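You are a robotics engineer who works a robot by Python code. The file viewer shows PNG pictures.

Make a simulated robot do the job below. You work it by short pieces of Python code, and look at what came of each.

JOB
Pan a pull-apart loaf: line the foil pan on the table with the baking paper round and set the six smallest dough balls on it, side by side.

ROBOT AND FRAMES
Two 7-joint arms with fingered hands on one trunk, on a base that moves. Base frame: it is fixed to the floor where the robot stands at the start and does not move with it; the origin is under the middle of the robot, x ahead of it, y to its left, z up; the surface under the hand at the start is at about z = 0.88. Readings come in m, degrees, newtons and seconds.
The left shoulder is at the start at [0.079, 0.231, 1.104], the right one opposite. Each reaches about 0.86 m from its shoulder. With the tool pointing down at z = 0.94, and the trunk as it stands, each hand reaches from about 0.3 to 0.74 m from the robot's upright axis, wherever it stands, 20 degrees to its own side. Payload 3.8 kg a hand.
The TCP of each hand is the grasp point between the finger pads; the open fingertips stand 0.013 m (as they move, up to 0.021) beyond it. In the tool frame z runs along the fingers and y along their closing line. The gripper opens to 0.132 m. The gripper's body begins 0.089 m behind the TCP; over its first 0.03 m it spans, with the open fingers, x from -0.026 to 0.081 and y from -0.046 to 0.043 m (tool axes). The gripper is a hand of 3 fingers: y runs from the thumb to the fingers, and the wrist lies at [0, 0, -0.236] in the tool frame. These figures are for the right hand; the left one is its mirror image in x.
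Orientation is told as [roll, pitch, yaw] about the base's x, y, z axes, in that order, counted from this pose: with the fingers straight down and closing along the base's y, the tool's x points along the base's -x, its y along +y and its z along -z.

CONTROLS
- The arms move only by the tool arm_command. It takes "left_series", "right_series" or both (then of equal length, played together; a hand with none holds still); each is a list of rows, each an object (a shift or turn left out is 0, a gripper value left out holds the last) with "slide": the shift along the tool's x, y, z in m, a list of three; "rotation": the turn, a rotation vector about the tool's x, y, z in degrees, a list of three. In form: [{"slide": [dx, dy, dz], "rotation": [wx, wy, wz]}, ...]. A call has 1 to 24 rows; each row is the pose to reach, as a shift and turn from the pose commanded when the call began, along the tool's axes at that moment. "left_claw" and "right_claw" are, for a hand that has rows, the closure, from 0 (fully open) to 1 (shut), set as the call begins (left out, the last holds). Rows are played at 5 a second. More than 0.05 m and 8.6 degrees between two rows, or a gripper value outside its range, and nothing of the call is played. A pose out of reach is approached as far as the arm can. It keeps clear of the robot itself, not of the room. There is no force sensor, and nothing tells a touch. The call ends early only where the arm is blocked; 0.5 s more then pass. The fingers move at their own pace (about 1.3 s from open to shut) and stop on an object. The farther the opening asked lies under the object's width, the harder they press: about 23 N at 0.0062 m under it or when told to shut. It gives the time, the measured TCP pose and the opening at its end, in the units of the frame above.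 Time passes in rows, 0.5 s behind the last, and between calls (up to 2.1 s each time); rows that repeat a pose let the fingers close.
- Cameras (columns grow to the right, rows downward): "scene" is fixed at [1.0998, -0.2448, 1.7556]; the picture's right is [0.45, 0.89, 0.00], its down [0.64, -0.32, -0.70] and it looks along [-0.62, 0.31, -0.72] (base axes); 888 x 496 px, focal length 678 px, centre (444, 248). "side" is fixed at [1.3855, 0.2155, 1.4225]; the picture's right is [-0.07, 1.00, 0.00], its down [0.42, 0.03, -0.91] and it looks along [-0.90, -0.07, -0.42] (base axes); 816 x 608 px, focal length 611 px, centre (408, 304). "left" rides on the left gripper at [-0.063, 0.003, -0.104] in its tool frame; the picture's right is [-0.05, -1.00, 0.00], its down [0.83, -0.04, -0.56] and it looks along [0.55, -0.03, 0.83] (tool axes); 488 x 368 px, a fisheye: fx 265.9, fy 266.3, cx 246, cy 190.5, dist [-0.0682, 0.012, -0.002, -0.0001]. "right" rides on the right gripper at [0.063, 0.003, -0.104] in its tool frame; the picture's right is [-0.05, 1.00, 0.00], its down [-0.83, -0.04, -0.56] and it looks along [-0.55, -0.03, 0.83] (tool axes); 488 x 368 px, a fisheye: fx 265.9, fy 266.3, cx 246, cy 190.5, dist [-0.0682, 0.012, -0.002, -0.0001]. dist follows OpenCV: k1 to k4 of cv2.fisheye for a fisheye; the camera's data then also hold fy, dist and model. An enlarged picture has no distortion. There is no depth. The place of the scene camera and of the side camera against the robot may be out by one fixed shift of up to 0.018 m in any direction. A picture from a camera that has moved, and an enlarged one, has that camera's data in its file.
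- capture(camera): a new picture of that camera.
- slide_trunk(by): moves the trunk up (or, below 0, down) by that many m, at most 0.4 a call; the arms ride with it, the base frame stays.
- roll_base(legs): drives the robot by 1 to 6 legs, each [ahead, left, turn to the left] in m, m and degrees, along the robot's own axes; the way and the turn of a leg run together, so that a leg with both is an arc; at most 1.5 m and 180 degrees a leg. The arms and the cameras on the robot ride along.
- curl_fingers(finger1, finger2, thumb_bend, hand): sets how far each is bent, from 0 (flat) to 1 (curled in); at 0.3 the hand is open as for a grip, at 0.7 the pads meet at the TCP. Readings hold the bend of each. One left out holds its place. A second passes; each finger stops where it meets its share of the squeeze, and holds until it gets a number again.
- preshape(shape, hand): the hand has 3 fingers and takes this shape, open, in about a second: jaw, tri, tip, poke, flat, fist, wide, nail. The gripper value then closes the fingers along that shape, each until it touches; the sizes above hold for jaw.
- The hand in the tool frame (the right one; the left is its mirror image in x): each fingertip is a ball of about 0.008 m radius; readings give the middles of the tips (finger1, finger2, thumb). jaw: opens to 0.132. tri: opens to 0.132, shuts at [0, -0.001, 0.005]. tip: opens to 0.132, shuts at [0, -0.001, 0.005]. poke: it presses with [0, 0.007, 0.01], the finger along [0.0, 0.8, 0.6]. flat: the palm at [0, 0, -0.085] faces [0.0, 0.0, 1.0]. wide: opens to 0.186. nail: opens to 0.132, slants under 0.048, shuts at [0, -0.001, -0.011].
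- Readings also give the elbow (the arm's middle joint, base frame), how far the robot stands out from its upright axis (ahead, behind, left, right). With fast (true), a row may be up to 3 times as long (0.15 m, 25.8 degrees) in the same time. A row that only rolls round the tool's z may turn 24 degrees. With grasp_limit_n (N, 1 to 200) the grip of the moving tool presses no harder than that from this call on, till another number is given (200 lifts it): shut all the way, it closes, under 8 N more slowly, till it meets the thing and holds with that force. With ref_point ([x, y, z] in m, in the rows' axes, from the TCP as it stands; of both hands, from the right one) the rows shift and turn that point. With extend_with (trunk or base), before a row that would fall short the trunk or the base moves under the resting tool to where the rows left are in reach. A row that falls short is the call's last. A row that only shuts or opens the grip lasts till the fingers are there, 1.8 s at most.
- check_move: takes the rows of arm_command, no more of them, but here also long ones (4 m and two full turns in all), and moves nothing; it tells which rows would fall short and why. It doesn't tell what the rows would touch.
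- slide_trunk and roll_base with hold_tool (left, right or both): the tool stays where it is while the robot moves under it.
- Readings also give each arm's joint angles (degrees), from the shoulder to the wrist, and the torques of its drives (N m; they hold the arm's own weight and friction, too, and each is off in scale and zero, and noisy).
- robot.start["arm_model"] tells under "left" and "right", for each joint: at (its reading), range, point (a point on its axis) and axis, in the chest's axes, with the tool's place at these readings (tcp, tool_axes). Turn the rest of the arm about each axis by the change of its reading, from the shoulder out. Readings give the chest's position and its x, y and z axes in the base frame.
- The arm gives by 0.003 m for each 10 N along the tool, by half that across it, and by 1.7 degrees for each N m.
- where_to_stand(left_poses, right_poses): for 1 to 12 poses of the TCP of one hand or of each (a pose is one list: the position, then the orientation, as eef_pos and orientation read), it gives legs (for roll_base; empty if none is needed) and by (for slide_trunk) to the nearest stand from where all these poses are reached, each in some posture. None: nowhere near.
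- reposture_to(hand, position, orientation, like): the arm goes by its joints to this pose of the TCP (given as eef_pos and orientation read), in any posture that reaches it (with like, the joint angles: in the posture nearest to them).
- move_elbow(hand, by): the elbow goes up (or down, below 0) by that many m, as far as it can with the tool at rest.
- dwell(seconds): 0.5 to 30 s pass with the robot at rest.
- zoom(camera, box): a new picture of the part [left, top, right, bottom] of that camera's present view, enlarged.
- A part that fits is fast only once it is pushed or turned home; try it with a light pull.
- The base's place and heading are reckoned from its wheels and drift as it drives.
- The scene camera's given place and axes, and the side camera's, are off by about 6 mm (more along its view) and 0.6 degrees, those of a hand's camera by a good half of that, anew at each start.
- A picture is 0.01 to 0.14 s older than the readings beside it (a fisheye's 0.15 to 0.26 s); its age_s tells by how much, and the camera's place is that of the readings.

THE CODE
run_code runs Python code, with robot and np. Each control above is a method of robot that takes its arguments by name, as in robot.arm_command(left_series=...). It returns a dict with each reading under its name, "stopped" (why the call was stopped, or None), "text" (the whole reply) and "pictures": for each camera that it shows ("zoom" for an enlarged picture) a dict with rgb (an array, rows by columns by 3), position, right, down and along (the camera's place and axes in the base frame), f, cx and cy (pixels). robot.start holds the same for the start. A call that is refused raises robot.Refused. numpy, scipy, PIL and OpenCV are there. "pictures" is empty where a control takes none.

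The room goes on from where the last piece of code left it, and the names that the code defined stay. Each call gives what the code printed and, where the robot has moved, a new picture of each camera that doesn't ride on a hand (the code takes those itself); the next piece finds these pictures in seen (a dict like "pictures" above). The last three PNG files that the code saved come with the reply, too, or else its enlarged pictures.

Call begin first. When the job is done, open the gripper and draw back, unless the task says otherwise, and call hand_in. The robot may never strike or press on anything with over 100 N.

Request:
begin()

```text
The code runs in /workdir/runs/start0.
time: 0.0
left_eef_pos: [0.4794, 0.3332, 1.1973]
left_orientation: [0.0, 0.0, 0.1]
left_opening: 0.132
left_shape: jaw
left_bend: [0.3, 0.3, 0.3]
left_fingertips: [[-0.0125, 0.0738, 0.005], [0.0121, 0.0733, 0.0054], [0.0001, -0.0751, 0.0033]]
left_joint angles: [163.2, 78.9, -105.6, 74.8, -58.8, 115.2, -60.5]
left_joint torques: [10.1, -4.49, 4.21, -3.02, 0.05, 0.04, 0.01]
left_elbow: [0.2371, 0.4382, 1.2906]
right_eef_pos: [0.3641, -0.0727, 1.1323]
right_orientation: [0.0, -0.1, 0.0]
right_opening: 0.132
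right_shape: jaw
right_bend: [0.3, 0.3, 0.3]
right_fingertips: [[0.012, 0.0743, 0.0049], [-0.0125, 0.0742, 0.0053], [-0.0003, -0.0748, 0.003]]
right_joint angles: [132.3, 53.1, -50.3, 105.6, 123.1, -115.2, 4.7]
right_joint torques: [13.27, 1.69, 5.27, -2.4, -0.01, 0.08, -0.01]
right_elbow: [0.3612, -0.3356, 1.2311]
trunk travel left (down, up): [-0.382, 0.1]
robot x, y, heading: [0.0012, -0.0005, 0.1]
stands out: [0.566, 0.28, 0.513, 0.406]
chest position: [0.0393, 0.0003, 1.0815]
chest axes: [[0.8986, 0.0, -0.4387], [0.0, 1.0, 0.0], [0.4387, 0.0, 0.8986]]
at 0 s; pictures: scene, side
```

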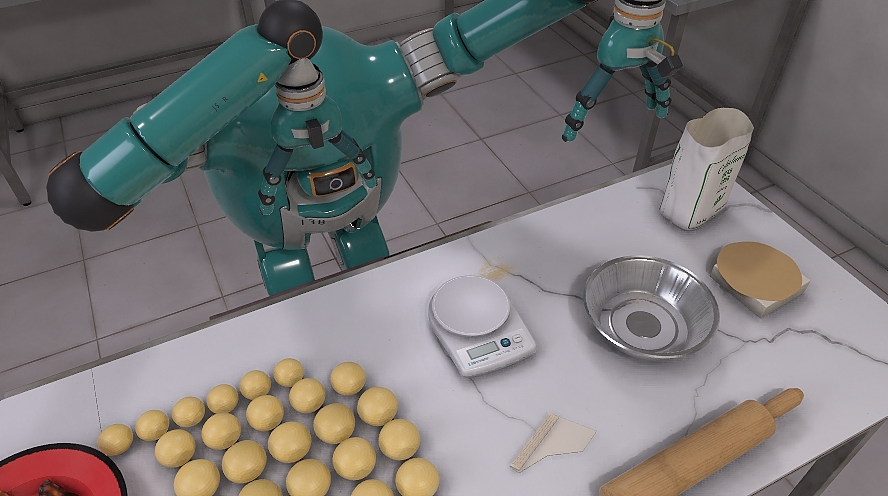

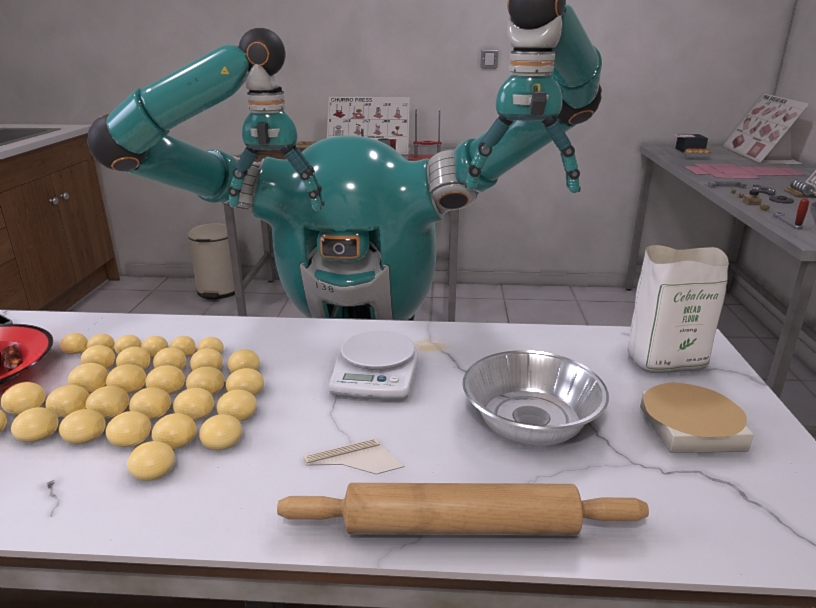

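```python
import json
print(robot.start.keys())
print(robot.start["arm_model"])
from PIL import Image
def save(p,name,scale=1):
    im=Image.fromarray(np.asarray(p['rgb']).astype(np.uint8))
    if scale!=1: im=im.resize((int(im.width*scale),int(im.height*scale)),Image.LANCZOS)
    im.save(name)
r=robot.zoom(camera='side',box=[0,300,300,500]); print(r['text']); z1=r['pictures']['zoom']; save(z1,'a.png')
r=robot.zoom(camera='scene',box=[60,320,460,496]); z2=r['pictures']['zoom']; save(z2,'b.png')
r=robot.zoom(camera='scene',box=[570,200,830,380]); z3=r['pictures']['zoom']; save(z3,'c.png')
print({k:v for k,v in z1.items() if k!='rgb'})
```

```text
dict_keys(['stopped', 'text', 'time', 'left_eef_pos', 'left_orientation', 'left_opening', 'left_shape', 'left_bend', 'left_fingertips', 'left_joint angles', 'left_joint torques', 'left_elbow', 'right_eef_pos', 'right_orientation', 'right_opening', 'right_shape', 'right_bend', 'right_fingertips', 'right_joint angles', 'right_joint torques', 'right_elbow', 'trunk travel left (down, up)', 'robot x, y, heading', 'stands out', 'chest position', 'chest axes', 'pictures', 'arm_model'])
{'left': {'at': [163.18, 78.93, -105.63, 74.83, -58.83, 115.16, -60.5], 'range': [[-66.0, 170.0], [-23.0, 147.0], [-147.0, 147.0], [2.0, 144.0], [-164.0, 164.0], [-115.0, 115.0], [-172.0, 172.0]], 'point': [[0.02, 0.1739, 0.0], [0.0259, 0.2311, 0.0381], [0.0392, 0.2995, 0.1052], [0.085, 0.4399, 0.2784], [0.1347, 0.4229, 0.3631], [0.2402, 0.3329, 0.5105], [0.2644, 0.3329, 0.4611]], 'axis': [[0.0, -0.9553, -0.2955], [-0.9572, -0.0855, 0.2765], [-0.137, -0.7076, -0.6932], [0.8531, 0.2714, -0.4456], [-0.5217, 0.4445, -0.7282], [0.442, 0.8709, 0.215], [-0.4387, 0.0008, 0.8987]], 'slides': [False, False, False, False, False, False, False], 'tcp': [0.3439, 0.3327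, 0.2981], 'tool_axes': [[-0.8986, -0.0011, -0.4387], [-0.0007, 1.0, -0.0012], [0.4387, -0.0008, -0.8987]]}, 'right': {'at': [132.33, 53.09, -50.33, 105.58, 123.08, -115.17, 4.74], 'range': [[-66.0, 170.0], [-23.0, 147.0], [-147.0, 147.0], [2.0, 144.0], [-164.0, 164.0], [-115.0, 115.0], [-172.0, 172.0]], 'point': [[0.02, -0.1739, 0.0], [0.0351, -0.2328, 0.0326], [0.093, -0.2714, 0.0998], [0.2253, -0.3371, 0.273], [0.2175, -0.256, 0.3305], [0.1662, -0.0735, 0.4013], [0.1903, -0.0735, 0.3519]], 'axis': [[0.0, -0.9553, 0.2955], [0.6734, -0.2185, -0.7063], [0.5988, -0.399, 0.6944], [-0.7951, -0.4003, 0.4556], [-0.2535, 0.9018, 0.35], [0.8956, 0.0821, 0.4372], [0.4387, 0.0005, -0.8987]], 'slides': [False, False, False, False, False, False, False], 'tcp': [0.2698, -0.0734, 0.1889], 'tool_axes': [[-0.8987, 0.0006, -0.4387], [0.0003, 1.0, 0.0007], [0.4387, 0.0005, -0.8987]]}}
2.72 times; it has an f, cx and cy of its own
{'position': array([1.3855, 0.2155, 1.4225]), 'right': array([-0.0717,  0.9974,  0.    ]), 'down': array([ 0.4233,  0.0304, -0.9055]), 'along': array([-0.9031, -0.065 , -0.4244]), 'f': 1662.3, 'cx': 1109.8, 'cy': 42.9, 'age_s': 0.1}
at 0 s; pictures: a.png, b.png, c.png
```

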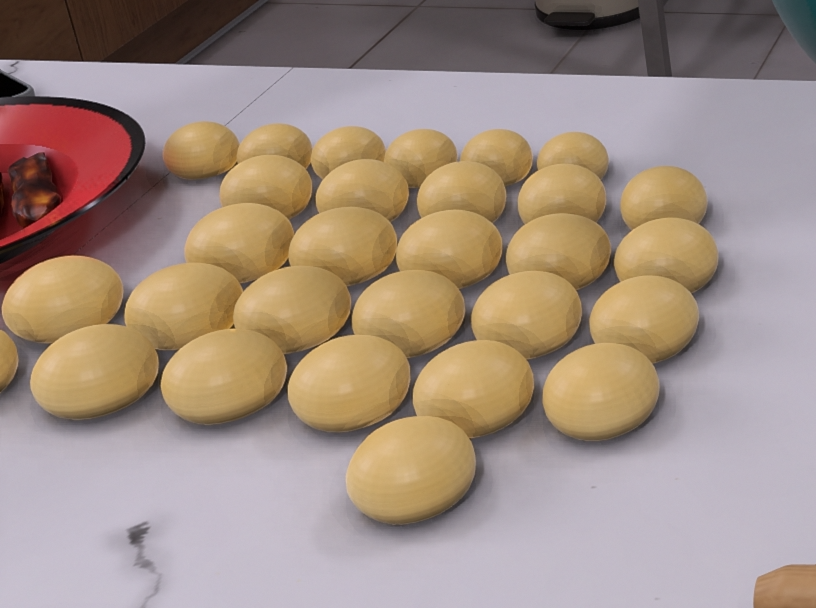

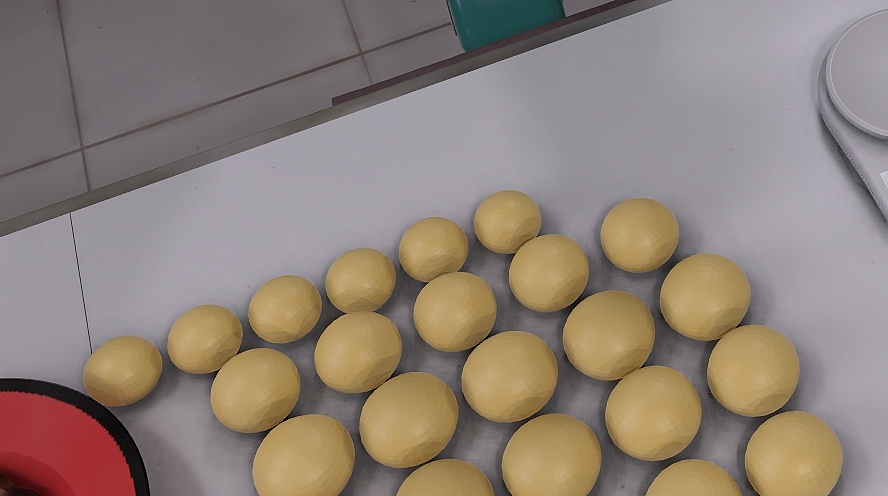

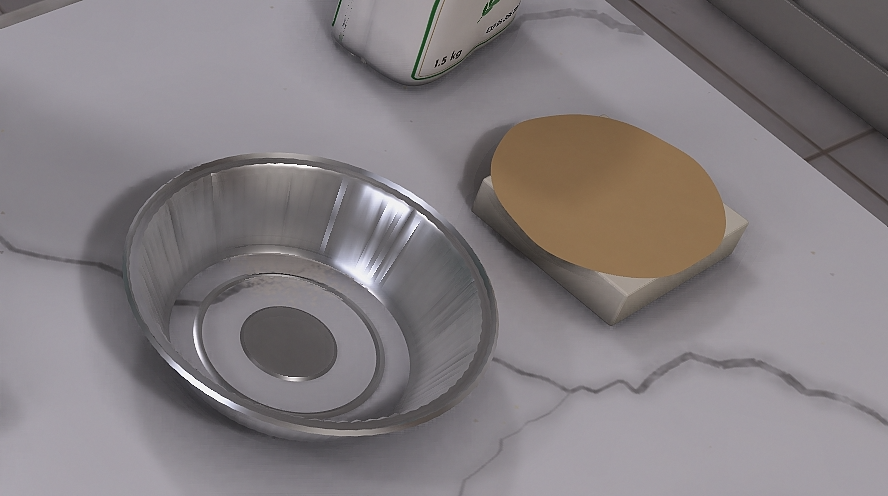

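```python
import cv2
from scipy.spatial.transform import Rotation as R
def ray(p,u,v):
    if 'dist' in p and p.get('dist') is not None and p.get('model','')!='':
        K=np.array([[p['f'],0,p['cx']],[0,p.get('fy',p['f']),p['cy']],[0,0,1]])
        xy=cv2.fisheye.undistortPoints(np.array([[[u,v]]],float),K,np.array(p['dist'],float))[0,0]
    else:
        xy=np.array([(u-p['cx'])/p['f'],(v-p['cy'])/p['f']])
    d=xy[0]*np.array(p['right'])+xy[1]*np.array(p['down'])+np.array(p['along'])
    return np.array(p['position'],float),d/np.linalg.norm(d)
def onz(p,u,v,z):
    o,d=ray(p,u,v); return o+d*(z-o[2])/d[2]
def tri(obs):
    A=np.zeros((3,3));b=np.zeros(3)
    rs=[ray(*o) for o in obs]
    for o,d in rs:
        M=np.eye(3)-np.outer(d,d);A+=M;b+=M@o
    x=np.linalg.solve(A,b)
    return x,[round(float(np.linalg.norm((np.eye(3)-np.outer(d,d))@(x-o))),4) for o,d in rs]
def proj(p,X):
    X=np.atleast_2d(X)-np.array(p['position'])
    c=np.stack([X@np.array(p['right']),X@np.array(p['down']),X@np.array(p['along'])],1)
    if 'dist' in p and p.get('dist') is not None:
        K=np.array([[p['f'],0,p['cx']],[0,p.get('fy',p['f']),p['cy']],[0,0,1]])
        return cv2.fisheye.distortPoints((c[:,:2]/c[:,2:])[None],K,np.array(p['dist'],float))[0]
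    return c[:,:2]/c[:,2:]*p['f']+[p['cx'],p['cy']]
np.set_printoptions(precision=4,suppress=True,linewidth=150)
r=robot.zoom(camera='side',box=[620,360,780,480]); z4=r['pictures']['zoom']; save(z4,'a.png')
r=robot.capture(camera='left'); L0=r['pictures']['left']; save(L0,'b.png',2)
print({k:v for k,v in L0.items() if k!='rgb'})
r=robot.capture(camera='right'); R0=r['pictures']['right']; save(R0,'c.png',2)
S0=robot.start['pictures']['scene']; D0=robot.start['pictures']['side']
print(tri([(S0,643,325),(D0,531,414)]))
print(tri([(S0,289,372),(D0,210.5,347)]))
print(tri([(S0,115,439),(D0,74,343)]))
```

```text
{'position': array([0.5417, 0.336 , 1.303 ]), 'right': array([ 0.0522, -0.9986,  0.0002]), 'down': array([-0.83  , -0.0433,  0.556 ]), 'along': array([-0.5553, -0.0291, -0.8311]), 'f': 265.9, 'cx': 246.0, 'cy': 190.5, 'fy': 266.3, 'dist': array([-0.0682,  0.012 , -0.002 , -0.0001]), 'model': 'fisheye', 'age_s': 0.219}
(array([0.6475, 0.3369, 0.9038]), [0.004, 0.004])
(array([ 0.4839, -0.1939,  0.9041]), [0.0009, 0.0009])
(array([ 0.4802, -0.4427,  0.9007]), [0.0002, 0.0002])
at 0 s; pictures: a.png, b.png, c.png
```

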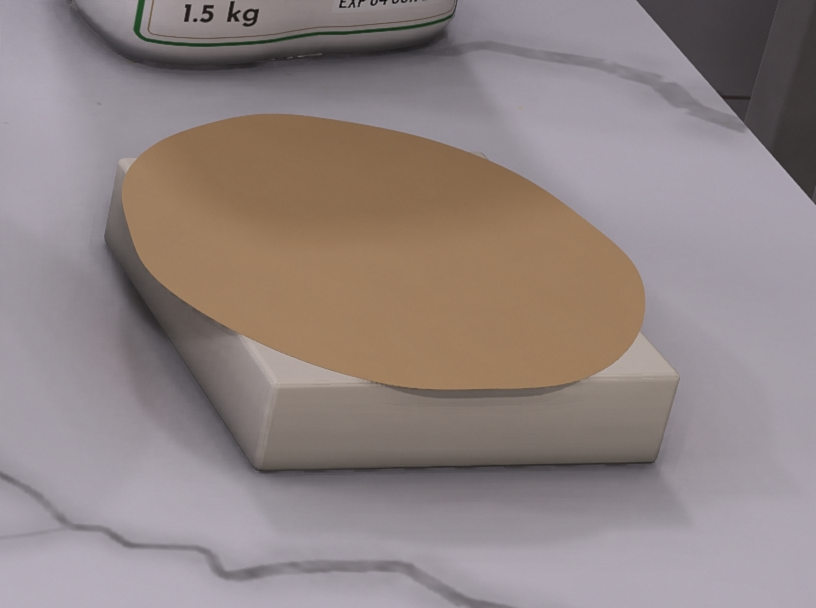

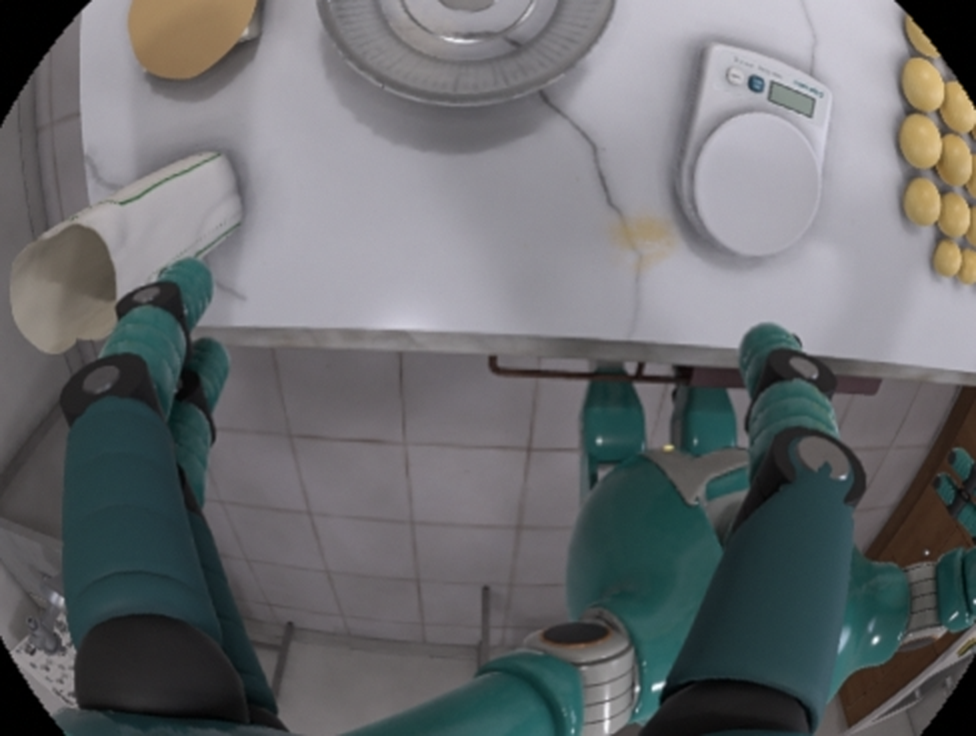

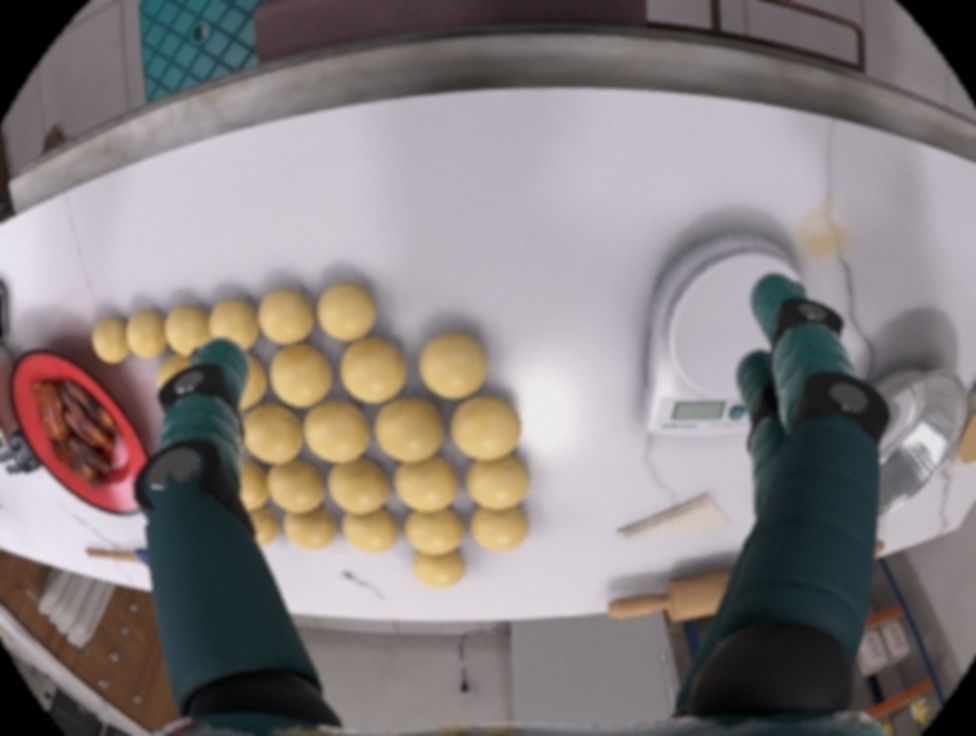

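```python
# block corners
print('front-right top',tri([(z3,627,295),(z4,275,384)]))
print('front-right bot',tri([(z3,617,323),(z4,259,469)]))
print('front-left top',tri([(z3,747,222),(z4,679,377)]))
print('front-left bot',tri([(z3,733,249),(z4,657,461)]))
print('back-right top',tri([(z3,484,179),(z4,121,160)]))
print('back-right bot',tri([(z3,473,209),(z4,105,238)]))
print('pan centre',tri([(z3,288,343),(D0,531,415)]))
r=robot.zoom(camera='side',box=[450,335,620,462]); z5=r['pictures']['zoom']; save(z5,'a.png')
r=robot.zoom(camera='scene',box=[690,230,838,313]); z6=r['pictures']['zoom']; save(z6,'b.png')
save(L0,'c.png',2)
```

```text
front-right top (array([0.7229, 0.5093, 0.9337]), [0.002, 0.002])
front-right bot (array([0.7252, 0.5096, 0.9094]), [0.0011, 0.0011])
front-left top (array([0.7142, 0.612 , 0.935 ]), [0.0019, 0.0019])
front-left bot (array([0.7145, 0.613 , 0.9094]), [0.001, 0.001])
back-right top (array([0.6167, 0.5005, 0.9316]), [0.0015, 0.0015])
back-right bot (array([0.618 , 0.4999, 0.9059]), [0.0012, 0.0012])
pan centre (array([0.647 , 0.3378, 0.9026]), [0.003, 0.003])
at 0 s; pictures: a.png, b.png, c.png
```

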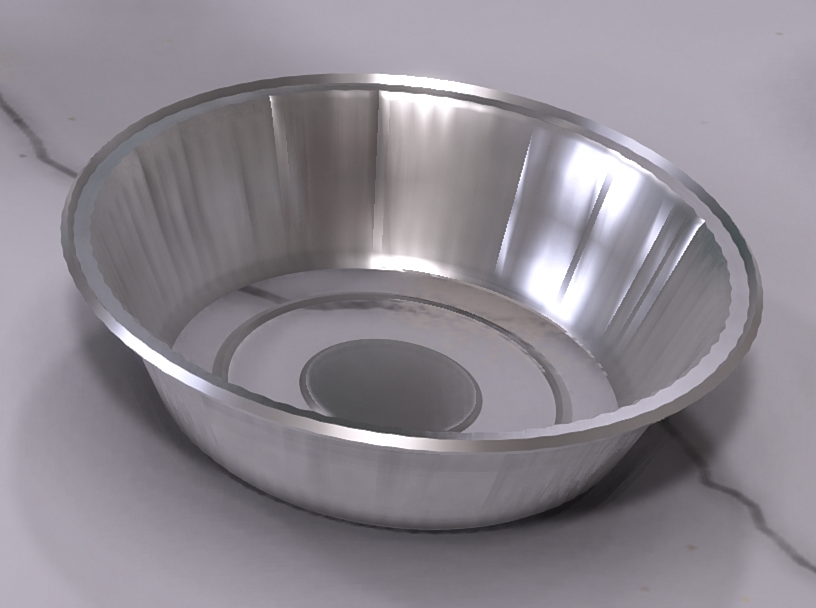

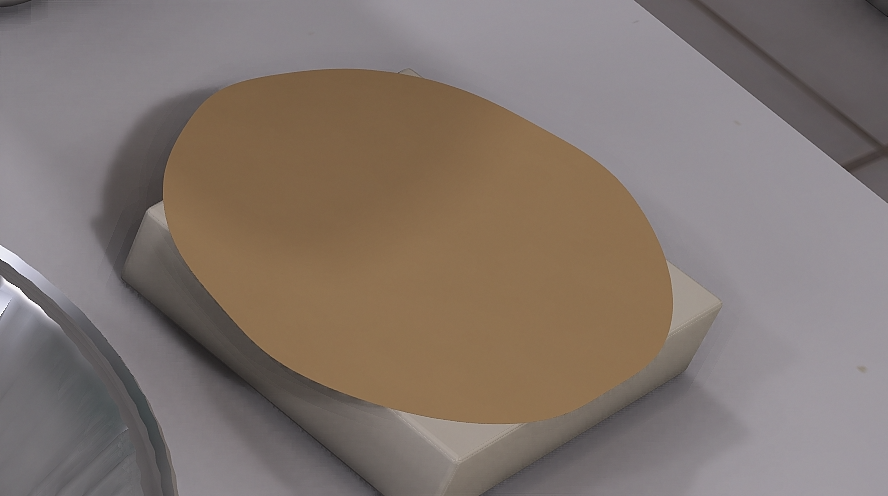

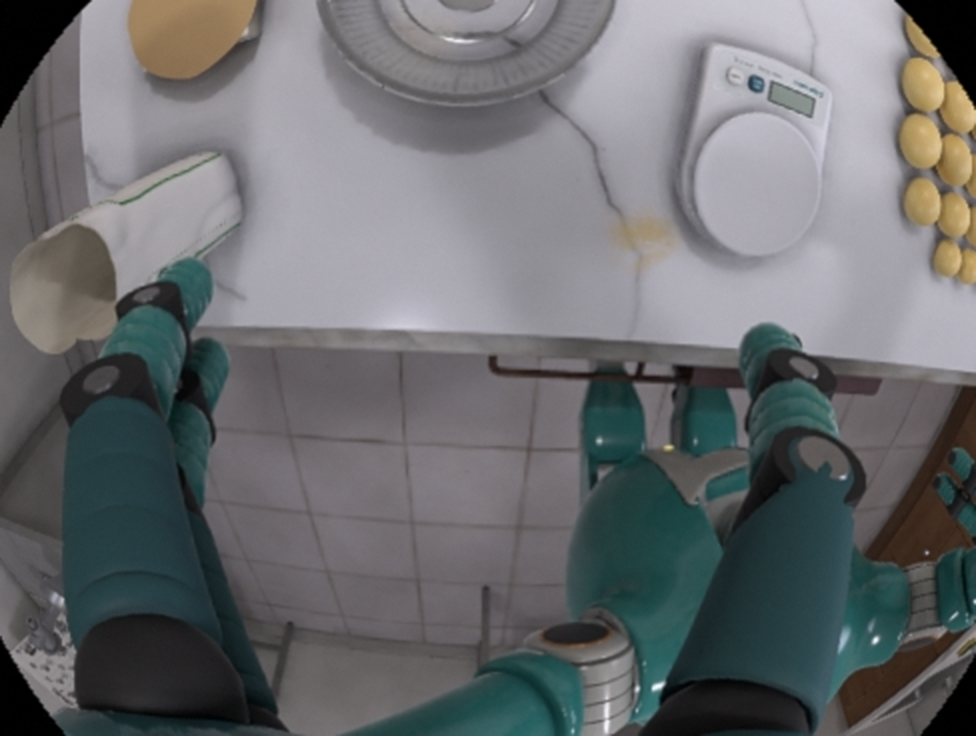

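```python
R00=np.diag([-1.,1,-1])
def ori2R(o): return R.from_euler('xyz',o,degrees=True).as_matrix()@R00
def R2ori(M): return R.from_matrix(M@R00.T).as_euler('xyz',degrees=True)
state=dict(robot.start)
def upd(r):
    for k,v in r.items():
        if k not in('pictures',): state[k]=v
    return r
def pose(h): return np.array(state[h+'_eef_pos'],float),ori2R(state[h+'_orientation'])
def asR(o):
    o=np.array(o,float); return o if o.shape==(3,3) else ori2R(o)
def interp(p0,R0_,wps,step,astep):
    out=[];p,M=p0,R0_
    for (q,o) in wps:
        q=np.array(q,float) if q is not None else p; N=asR(o) if o is not None else M
        rv=R.from_matrix(N@M.T).as_rotvec()
        n=max(1,int(np.ceil(max(np.linalg.norm(q-p)/step,np.degrees(np.linalg.norm(rv))/astep)-1e-6)))
        for i in range(1,n+1):
            out.append((p+(q-p)*i/n,R.from_rotvec(rv*i/n).as_matrix()@M))
        p,M=q,N
    return out
def torows(p0,M0,ps):
    return [{'slide':(M0.T@(p-p0)).tolist(),'rotation':R.from_matrix(M0.T@M).as_rotvec(degrees=True).tolist()} for p,M in ps]
cmd={'left':None,'right':None}
def cur(h):
    # commanded pose if known, else measured
    return cmd[h] if cmd[h] is not None else pose(h)
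def brief(h):
    print(h,'t',state['time'],'pos',state[h+'_eef_pos'],'ori',state[h+'_orientation'],'open',state[h+'_opening'],'q',state[h+'_joint angles'],'stopped',state.get('stopped'))
def move(h,wps,claw=None,step=0.035,astep=7.5,hold=0,quiet=False,**kw):
    p0,M0=cur(h)
    ps=interp(p0,M0,wps,step,astep)
    ps+= [ps[-1]]*hold
    while ps:
        chunk,ps=ps[:24],ps[24:]
        p0,M0=cur(h)
        a={h+'_series':torows(p0,M0,chunk)}
        if claw is not None: a[h+'_claw']=claw
        a.update(kw)
        r=upd(robot.arm_command(**a))
        pm,Mm=pose(h)
        err=np.linalg.norm(pm-chunk[-1][0]); aerr=np.degrees(np.linalg.norm(R.from_matrix(Mm@chunk[-1][1].T).as_rotvec()))
        if r['stopped'] or err>0.006 or aerr>3:
            cmd[h]=None
            print('!! stopped',r['stopped'],'err',round(err,4),round(aerr,1)); print(r['text'][:600]); brief(h); raise RuntimeError('move fell short')
        cmd[h]=chunk[-1]
    if not quiet: brief(h)
    return r
def check(h,wps):
    p0,M0=cur(h)
    ps=[(np.array(q,float),asR(o)) for q,o in wps]
    r=robot.check_move(**{h+'_series':torows(p0,M0,ps)})
    print(r['text']); return r
def cap(c):
    return robot.capture(camera=c)['pictures'][c]
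def zoom(c,box):
    return robot.zoom(camera=c,box=[int(b) for b in box])['pictures']['zoom']
check('left',[([0.55,0.42,1.2],[0,0,-45]),([0.62,0.42,1.15],[0,0,-90])])
check('right',[([0.45,-0.3,1.13],[0,0,0]),([0.5,-0.33,1.13],[0,0,0])])
```

```text
left hand would fall short: row 2 (row 2: joint 6, 7 at its end (1 is at the shoulder); short by 0.034 m and 18.0 degrees; no clear posture reaches the last pose from here; it does with the base 0.1 m ahead and 0.0 to the left; it does with the tool turned by [21.0, -21.0, 0.0] degrees about the base axes; with extend_with the robot looks for a place from which the rows are in reach)
left fingertips at the last pose, as now bent (base frame): [[0.694, 0.407, 1.146], [0.694, 0.431, 1.146], [0.545, 0.419, 1.147]]
every row is in reach
right fingertips at the last pose, as now bent (base frame): [[0.488, -0.257, 1.125], [0.512, -0.257, 1.125], [0.5, -0.406, 1.126]]
at 0 s; pictures: scene, side
```

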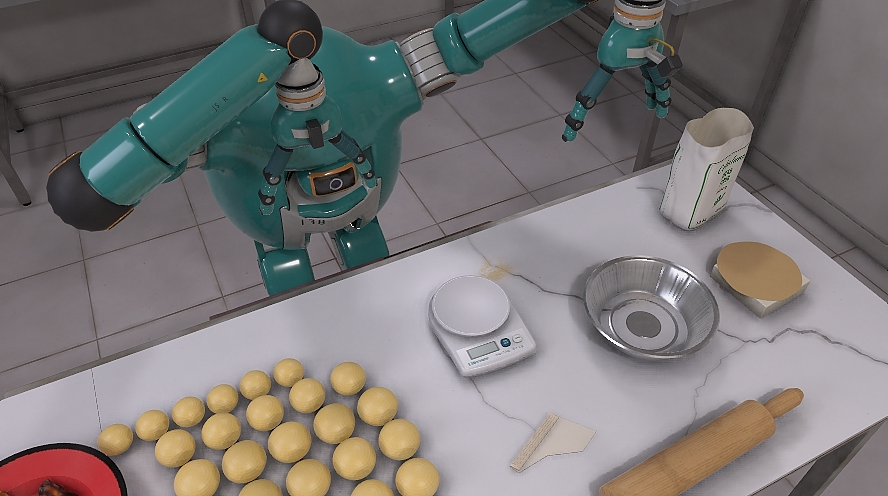

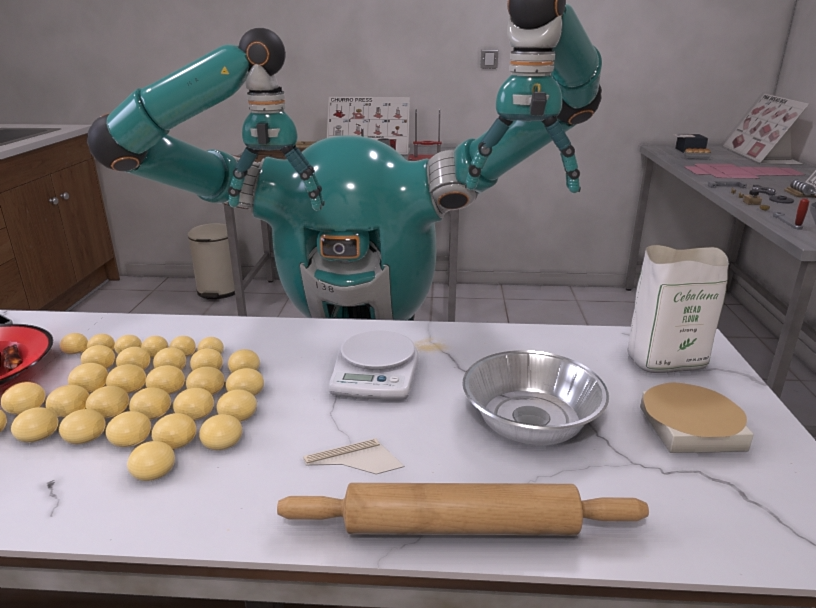

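```python
move('right',[([0.45,-0.3,1.12],[0,0,0])])
R1=cap('right'); save(R1,'a.png',2)
move('right',[([0.52,-0.42,1.10],[0,10,0])])
R2=cap('right'); save(R2,'b.png',2)
check('left',[([0.56,0.40,1.15],[0,-30,0]),([0.64,0.45,1.12],[0,-35,0])])
```

```text
right t 2.0 pos [0.4493, -0.3018, 1.121] ori [0.1, 0.0, 0.0] open 0.132 q [134.7, 86.5, -71.7, 97.4, 116.6, -114.1, -42.5] stopped None
right t 3.5 pos [0.5204, -0.4204, 1.1001] ori [0.0, 10.1, 0.1] open 0.132 q [142.5, 78.7, -101.1, 61.1, 113.2, -115.5, -78.0] stopped None
every row is in reach
left fingertips at the last pose, as now bent (base frame): [[0.652, 0.523, 1.124], [0.633, 0.523, 1.11], [0.642, 0.374, 1.118]]
at 3 s; pictures: scene, side, a.png, b.png
```

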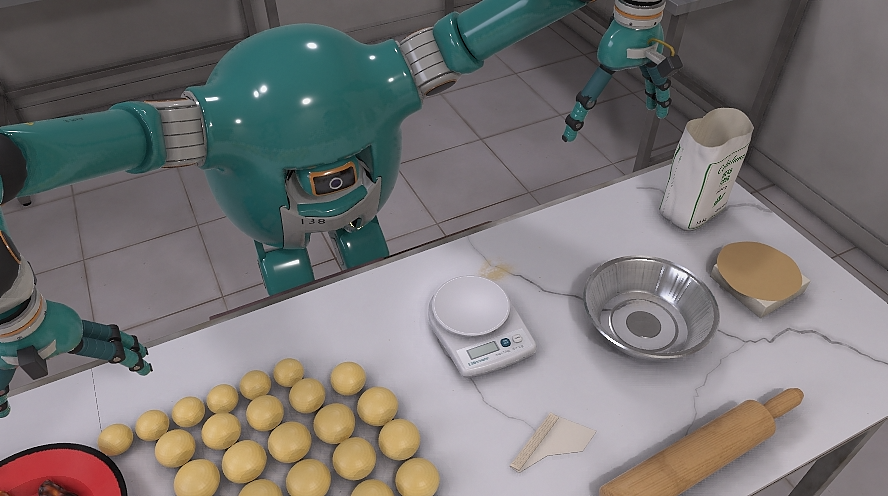

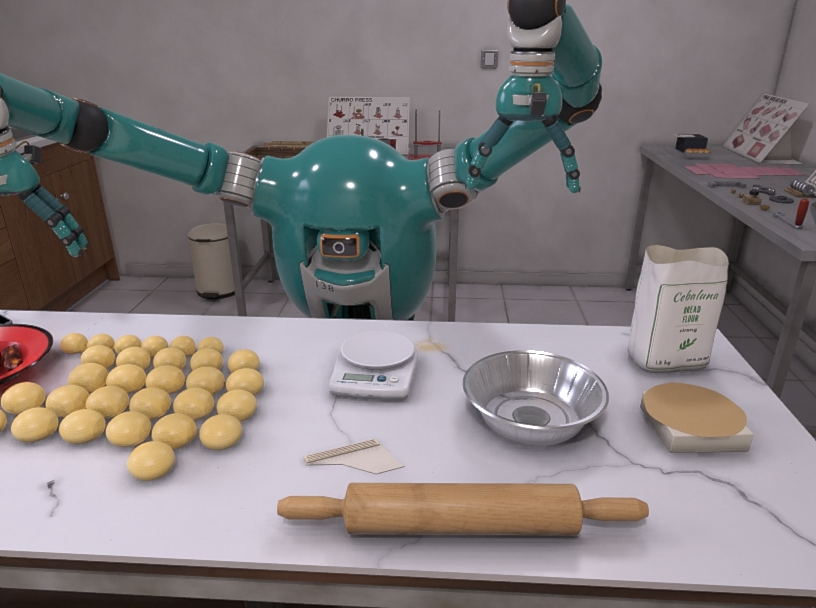

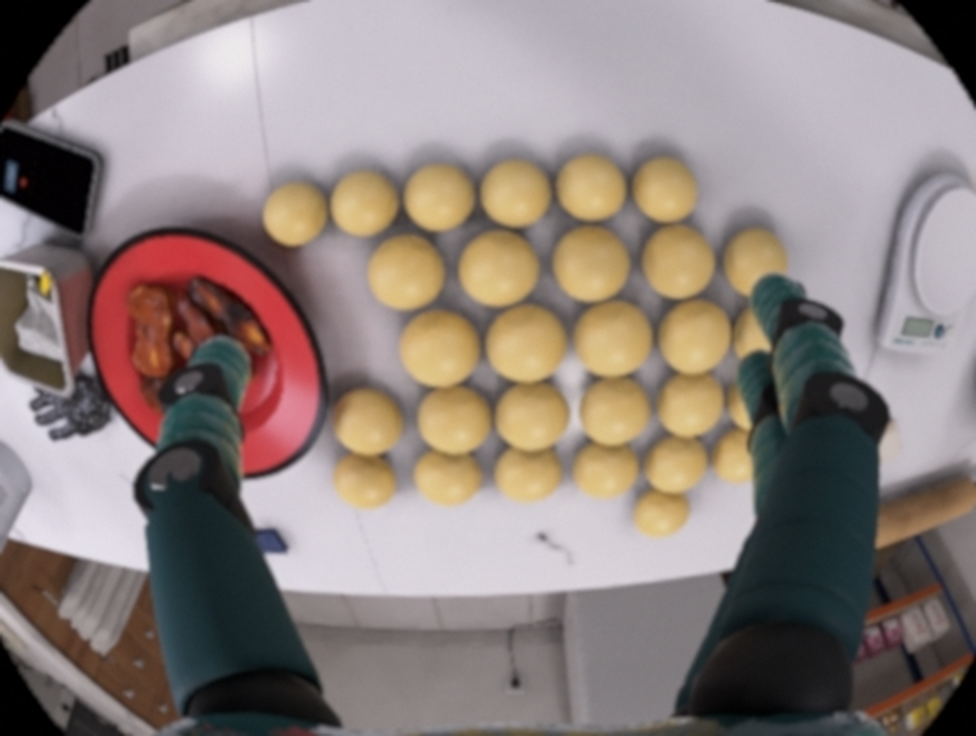

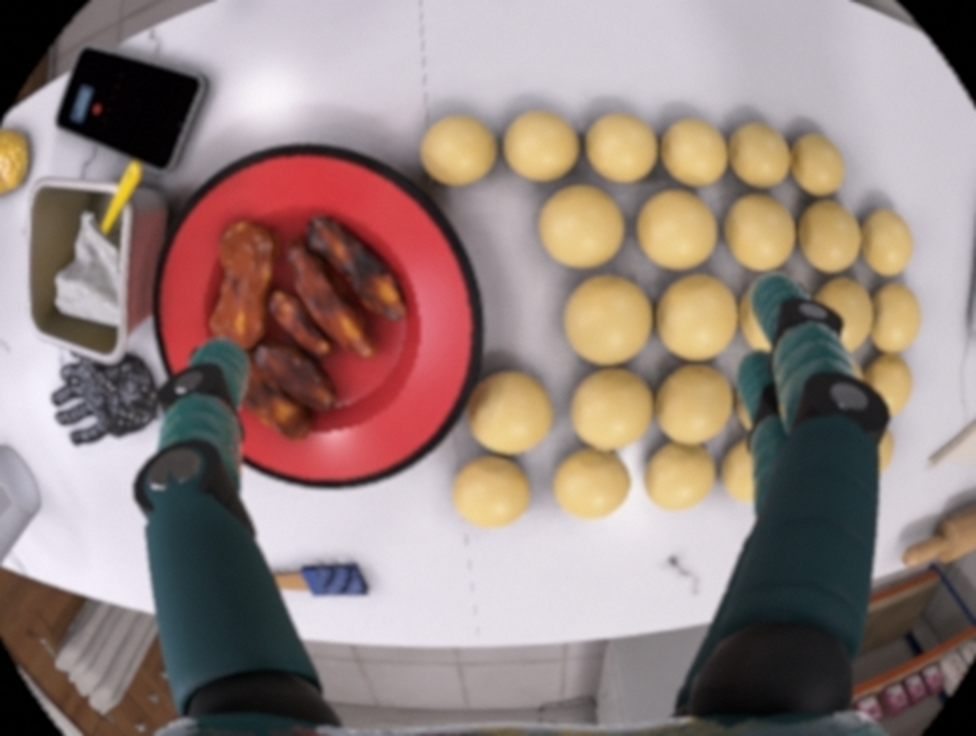

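```python
def ortho(p,z,xr,yr,res=0.0005):
    xs=np.arange(xr[0],xr[1],res); ys=np.arange(yr[0],yr[1],res)
    X,Y=np.meshgrid(xs,ys,indexing='ij')
    P=np.stack([X.ravel(),Y.ravel(),np.full(X.size,z)],1)
    uv=proj(p,P).reshape(X.shape+(2,)).astype(np.float32)
    return cv2.remap(np.asarray(p['rgb']).astype(np.uint8),uv[...,0],uv[...,1],cv2.INTER_CUBIC)
def grid(im,xr,yr,res,step=0.05):
    im=im.copy()
    for x in np.arange(np.ceil(xr[0]/step)*step,xr[1],step):
        r=int(round((x-xr[0])/res)); cv2.line(im,(0,r),(im.shape[1],r),(0,120,255),1); cv2.putText(im,'%.2f'%x,(2,r-2),0,0.4,(0,0,255),1)
    for y in np.arange(np.ceil(yr[0]/step)*step,yr[1],step):
        c=int(round((y-yr[0])/res)); cv2.line(im,(c,0),(c,im.shape[0]),(0,120,255),1); cv2.putText(im,'%.2f'%y,(c+2,12),0,0.4,(0,0,255),1)
    return im
row1_R1=[(295,213),(364,203),(439,197),(516,193),(592,187),(665,189)]
row1_R2=[(458,150),(541,146),(621,148),(694,152),(760,154),(817,164)]
row1_R0=[(112,340),(146,333),(188,330),(234,325),(286,317),(346,312)]
for a,b,c in zip(row1_R1,row1_R2,row1_R0):
    print(tri([(R1,(a[0]-.5)/2,(a[1]-.5)/2),(R2,(b[0]-.5)/2,(b[1]-.5)/2),(R0,(c[0]-.5)/2,(c[1]-.5)/2)]))
xr=(0.42,0.85);yr=(-0.52,-0.05)
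Image.fromarray(grid(ortho(R1,0.9,xr,yr),xr,yr,0.0005)).save('a.png')
zz=zoom('right',[0,30,100,130]); save(zz,'b.png')
```

```text
(array([ 0.4664, -0.439 ,  0.8864]), [0.0005, 0.002, 0.002])
(array([ 0.4656, -0.3892,  0.8855]), [0.0009, 0.0013, 0.0006])
(array([ 0.4671, -0.3389,  0.8847]), [0.0009, 0.0021, 0.0016])
(array([ 0.4672, -0.2892,  0.8845]), [0.0013, 0.0025, 0.0016])
(array([ 0.464, -0.239,  0.885]), [0.0011, 0.0028, 0.0021])
(array([ 0.4645, -0.1883,  0.8844]), [0.0013, 0.0027, 0.002])
at 3 s; pictures: a.png, b.png
```

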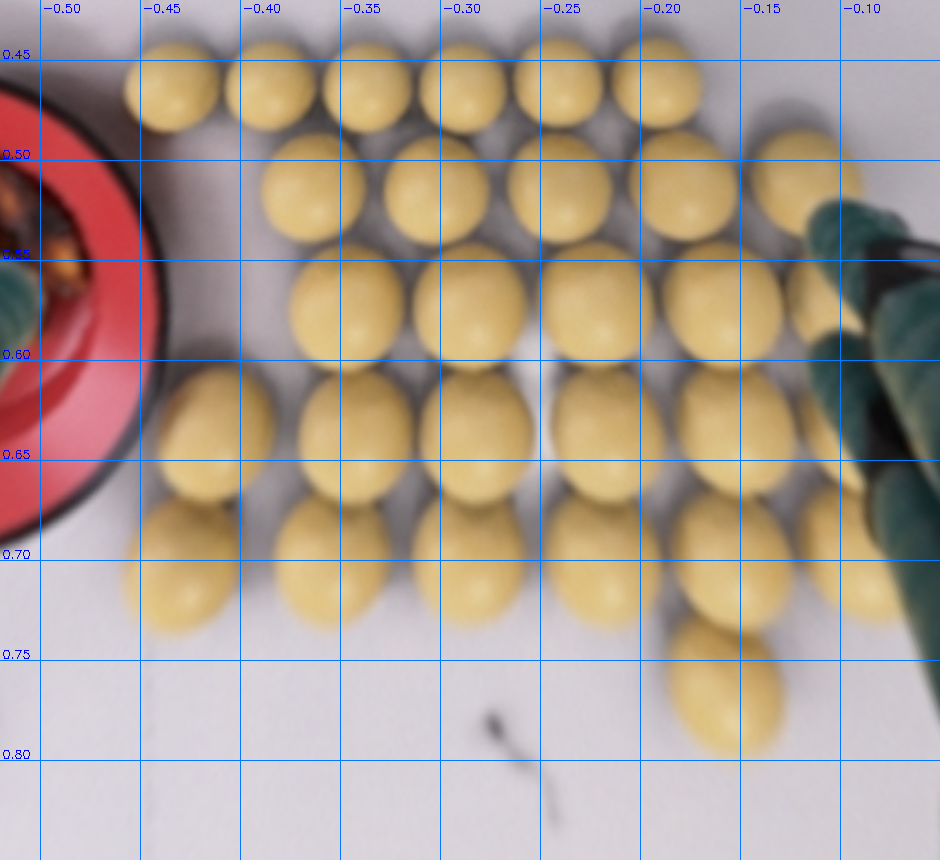

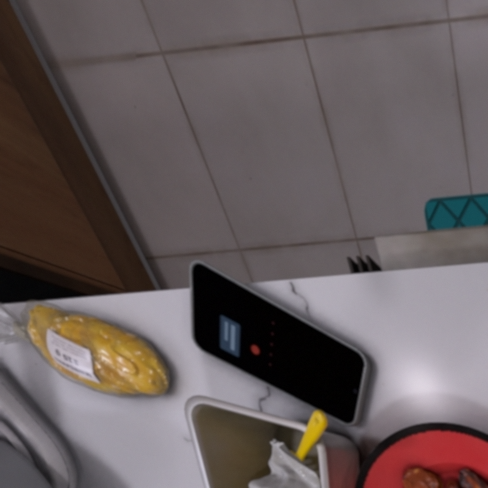

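```python
def settle(t=0.6): return upd(robot.dwell(seconds=t))
def tips(h):
    p,M=pose(h); return p+np.array(state[h+'_fingertips'])@M.T
settle(); R2=cap('right'); brief('right')
move('right',[([0.42,-0.33,1.06],[0,0,0])]); settle(); R3=cap('right'); save(R3,'a.png',2)
move('left',[([0.56,0.40,1.16],[0,-30,0]),([0.64,0.45,1.14],[0,-35,0])]); settle()
L1=cap('left'); save(L1,'b.png',2); brief('left')
```

```text
right t 4.1 pos [0.5193, -0.4202, 1.1013] ori [-0.1, 9.9, 0.0] open 0.132 q [142.6, 78.8, -101.0, 61.3, 113.0, -115.5, -77.9] stopped None
right t 5.5 pos [0.4212, -0.3305, 1.0597] ori [0.0, 0.1, 0.0] open 0.132 q [145.8, 97.8, -94.4, 110.7, 116.7, -102.0, -46.1] stopped None
left t 8.1 pos [0.6398, 0.4493, 1.1397] ori [0.0, -35.0, -0.4] open 0.132 q [141.6, 90.8, -93.8, 74.7, -80.6, 75.8, -76.1] stopped None
left t 8.7 pos [0.6404, 0.4498, 1.1413] ori [0.2, -35.2, -0.2] open 0.132 q [141.7, 90.8, -93.8, 74.8, -80.8, 75.8, -75.9] stopped None
at 9 s; pictures: scene, side, a.png, b.png
```

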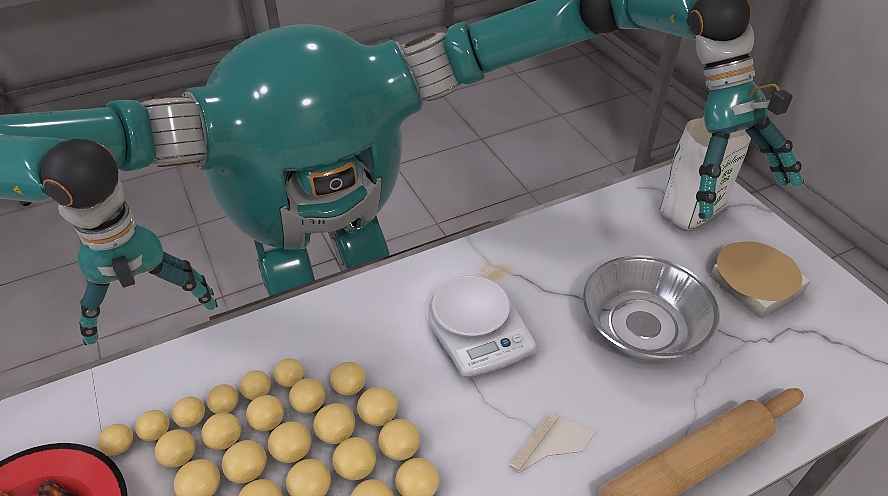

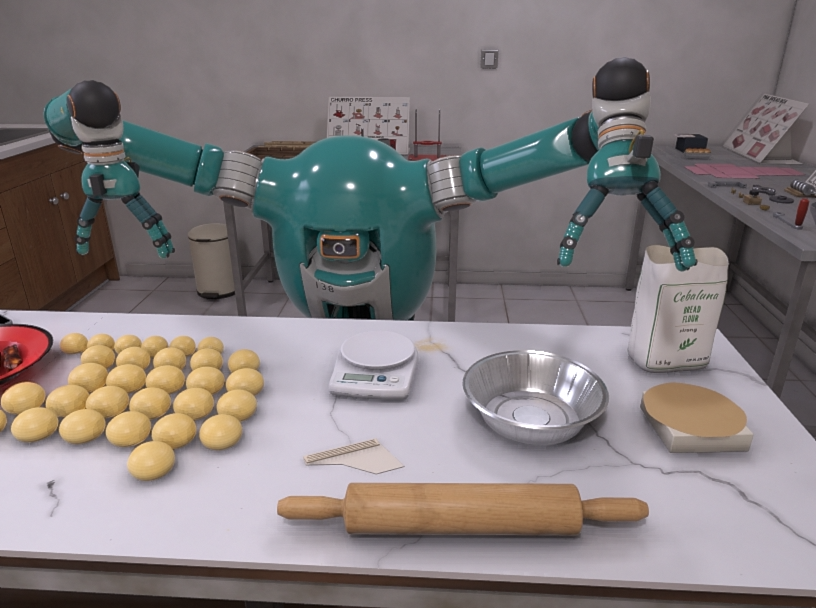

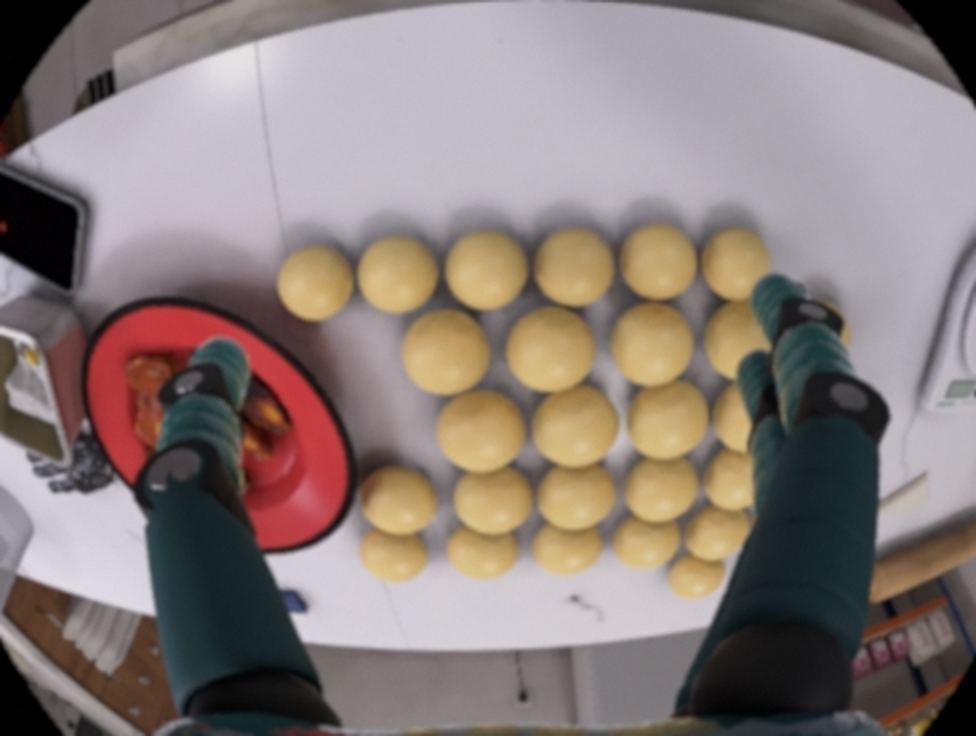

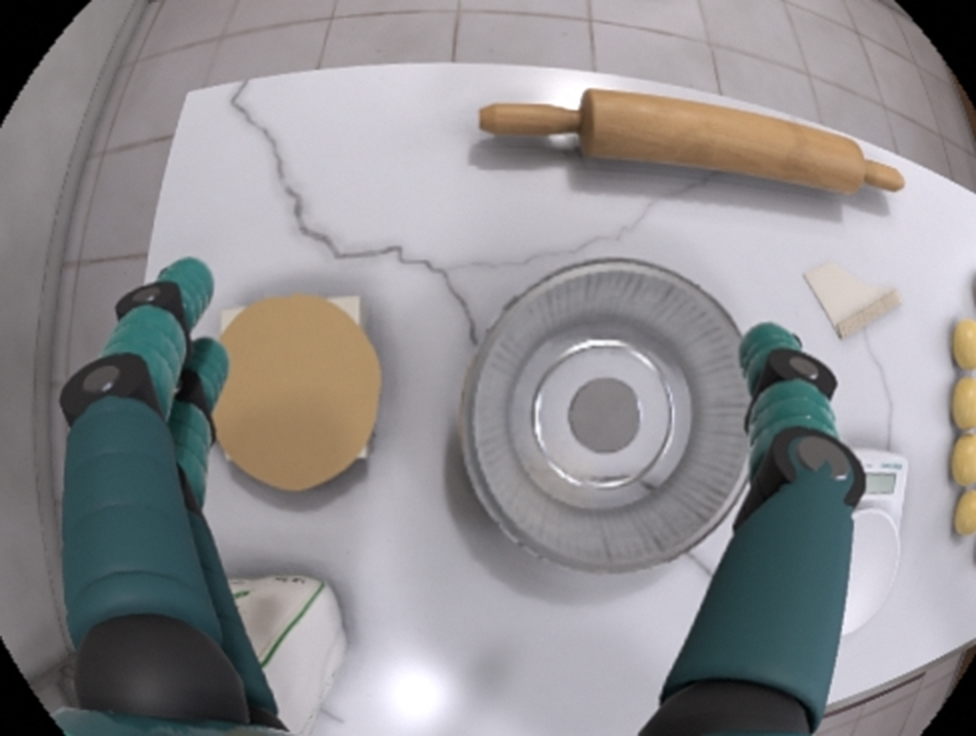

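```python
def mark(p,P,rad=0.008,col=(255,0,0)):
    im=np.asarray(p['rgb']).astype(np.uint8).copy()
    P=np.atleast_2d(P)
    for X,uv in zip(P,proj(p,P)):
        d=(X-p['position'])@p['along']
        cv2.circle(im,(int(round(uv[0])),int(round(uv[1]))),max(1,int(round(rad*p['f']/d))),col,1)
    return im
def zoomat(c,X,w=150):
    base=S0 if c=='scene' else D0
    u,v=proj(base,X)[0]; H,W=base['rgb'].shape[:2]
    h=w*H/W
    u=min(max(u,w/2),W-w/2); v=min(max(v,h/2),H-h/2)
    return zoom(c,[u-w/2,v-h/2,u+w/2,v+h/2])
cal=[]
ims=[]
for h in ['left','right']:
    T=tips(h)
    for c in ['scene','side']:
        z=zoomat(c,T.mean(0),190); cal.append((c,h,z,T.copy()))
        im=mark(z,T); ims.append(im); print(c,h,proj(z,T))
Image.fromarray(np.vstack([ims[0],ims[2]])).save('a.png')
Image.fromarray(np.vstack([ims[1],ims[3]])).save('b.png')
Image.fromarray(np.hstack([cv2.resize(mark(L1,tips('left')),None,fx=1.5,fy=1.5),cv2.resize(mark(R3,tips('right')),None,fx=1.5,fy=1.5)])).save('c.png')
```

```text
scene left [[603.0794 206.5299]
 [535.7027 206.6894]
 [188.988  347.3143]]
side left [[599.4517 302.6129]
 [564.553  323.5515]
 [ 69.0523 295.162 ]]
scene right [[610.6698 163.3503]
 [630.558  221.8197]
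 [ 78.2899 372.9621]]
side right [[540.3011 300.1701]
 [515.0324 322.3894]
 [170.1684 298.4186]]
at 9 s; pictures: a.png, b.png, c.png
```

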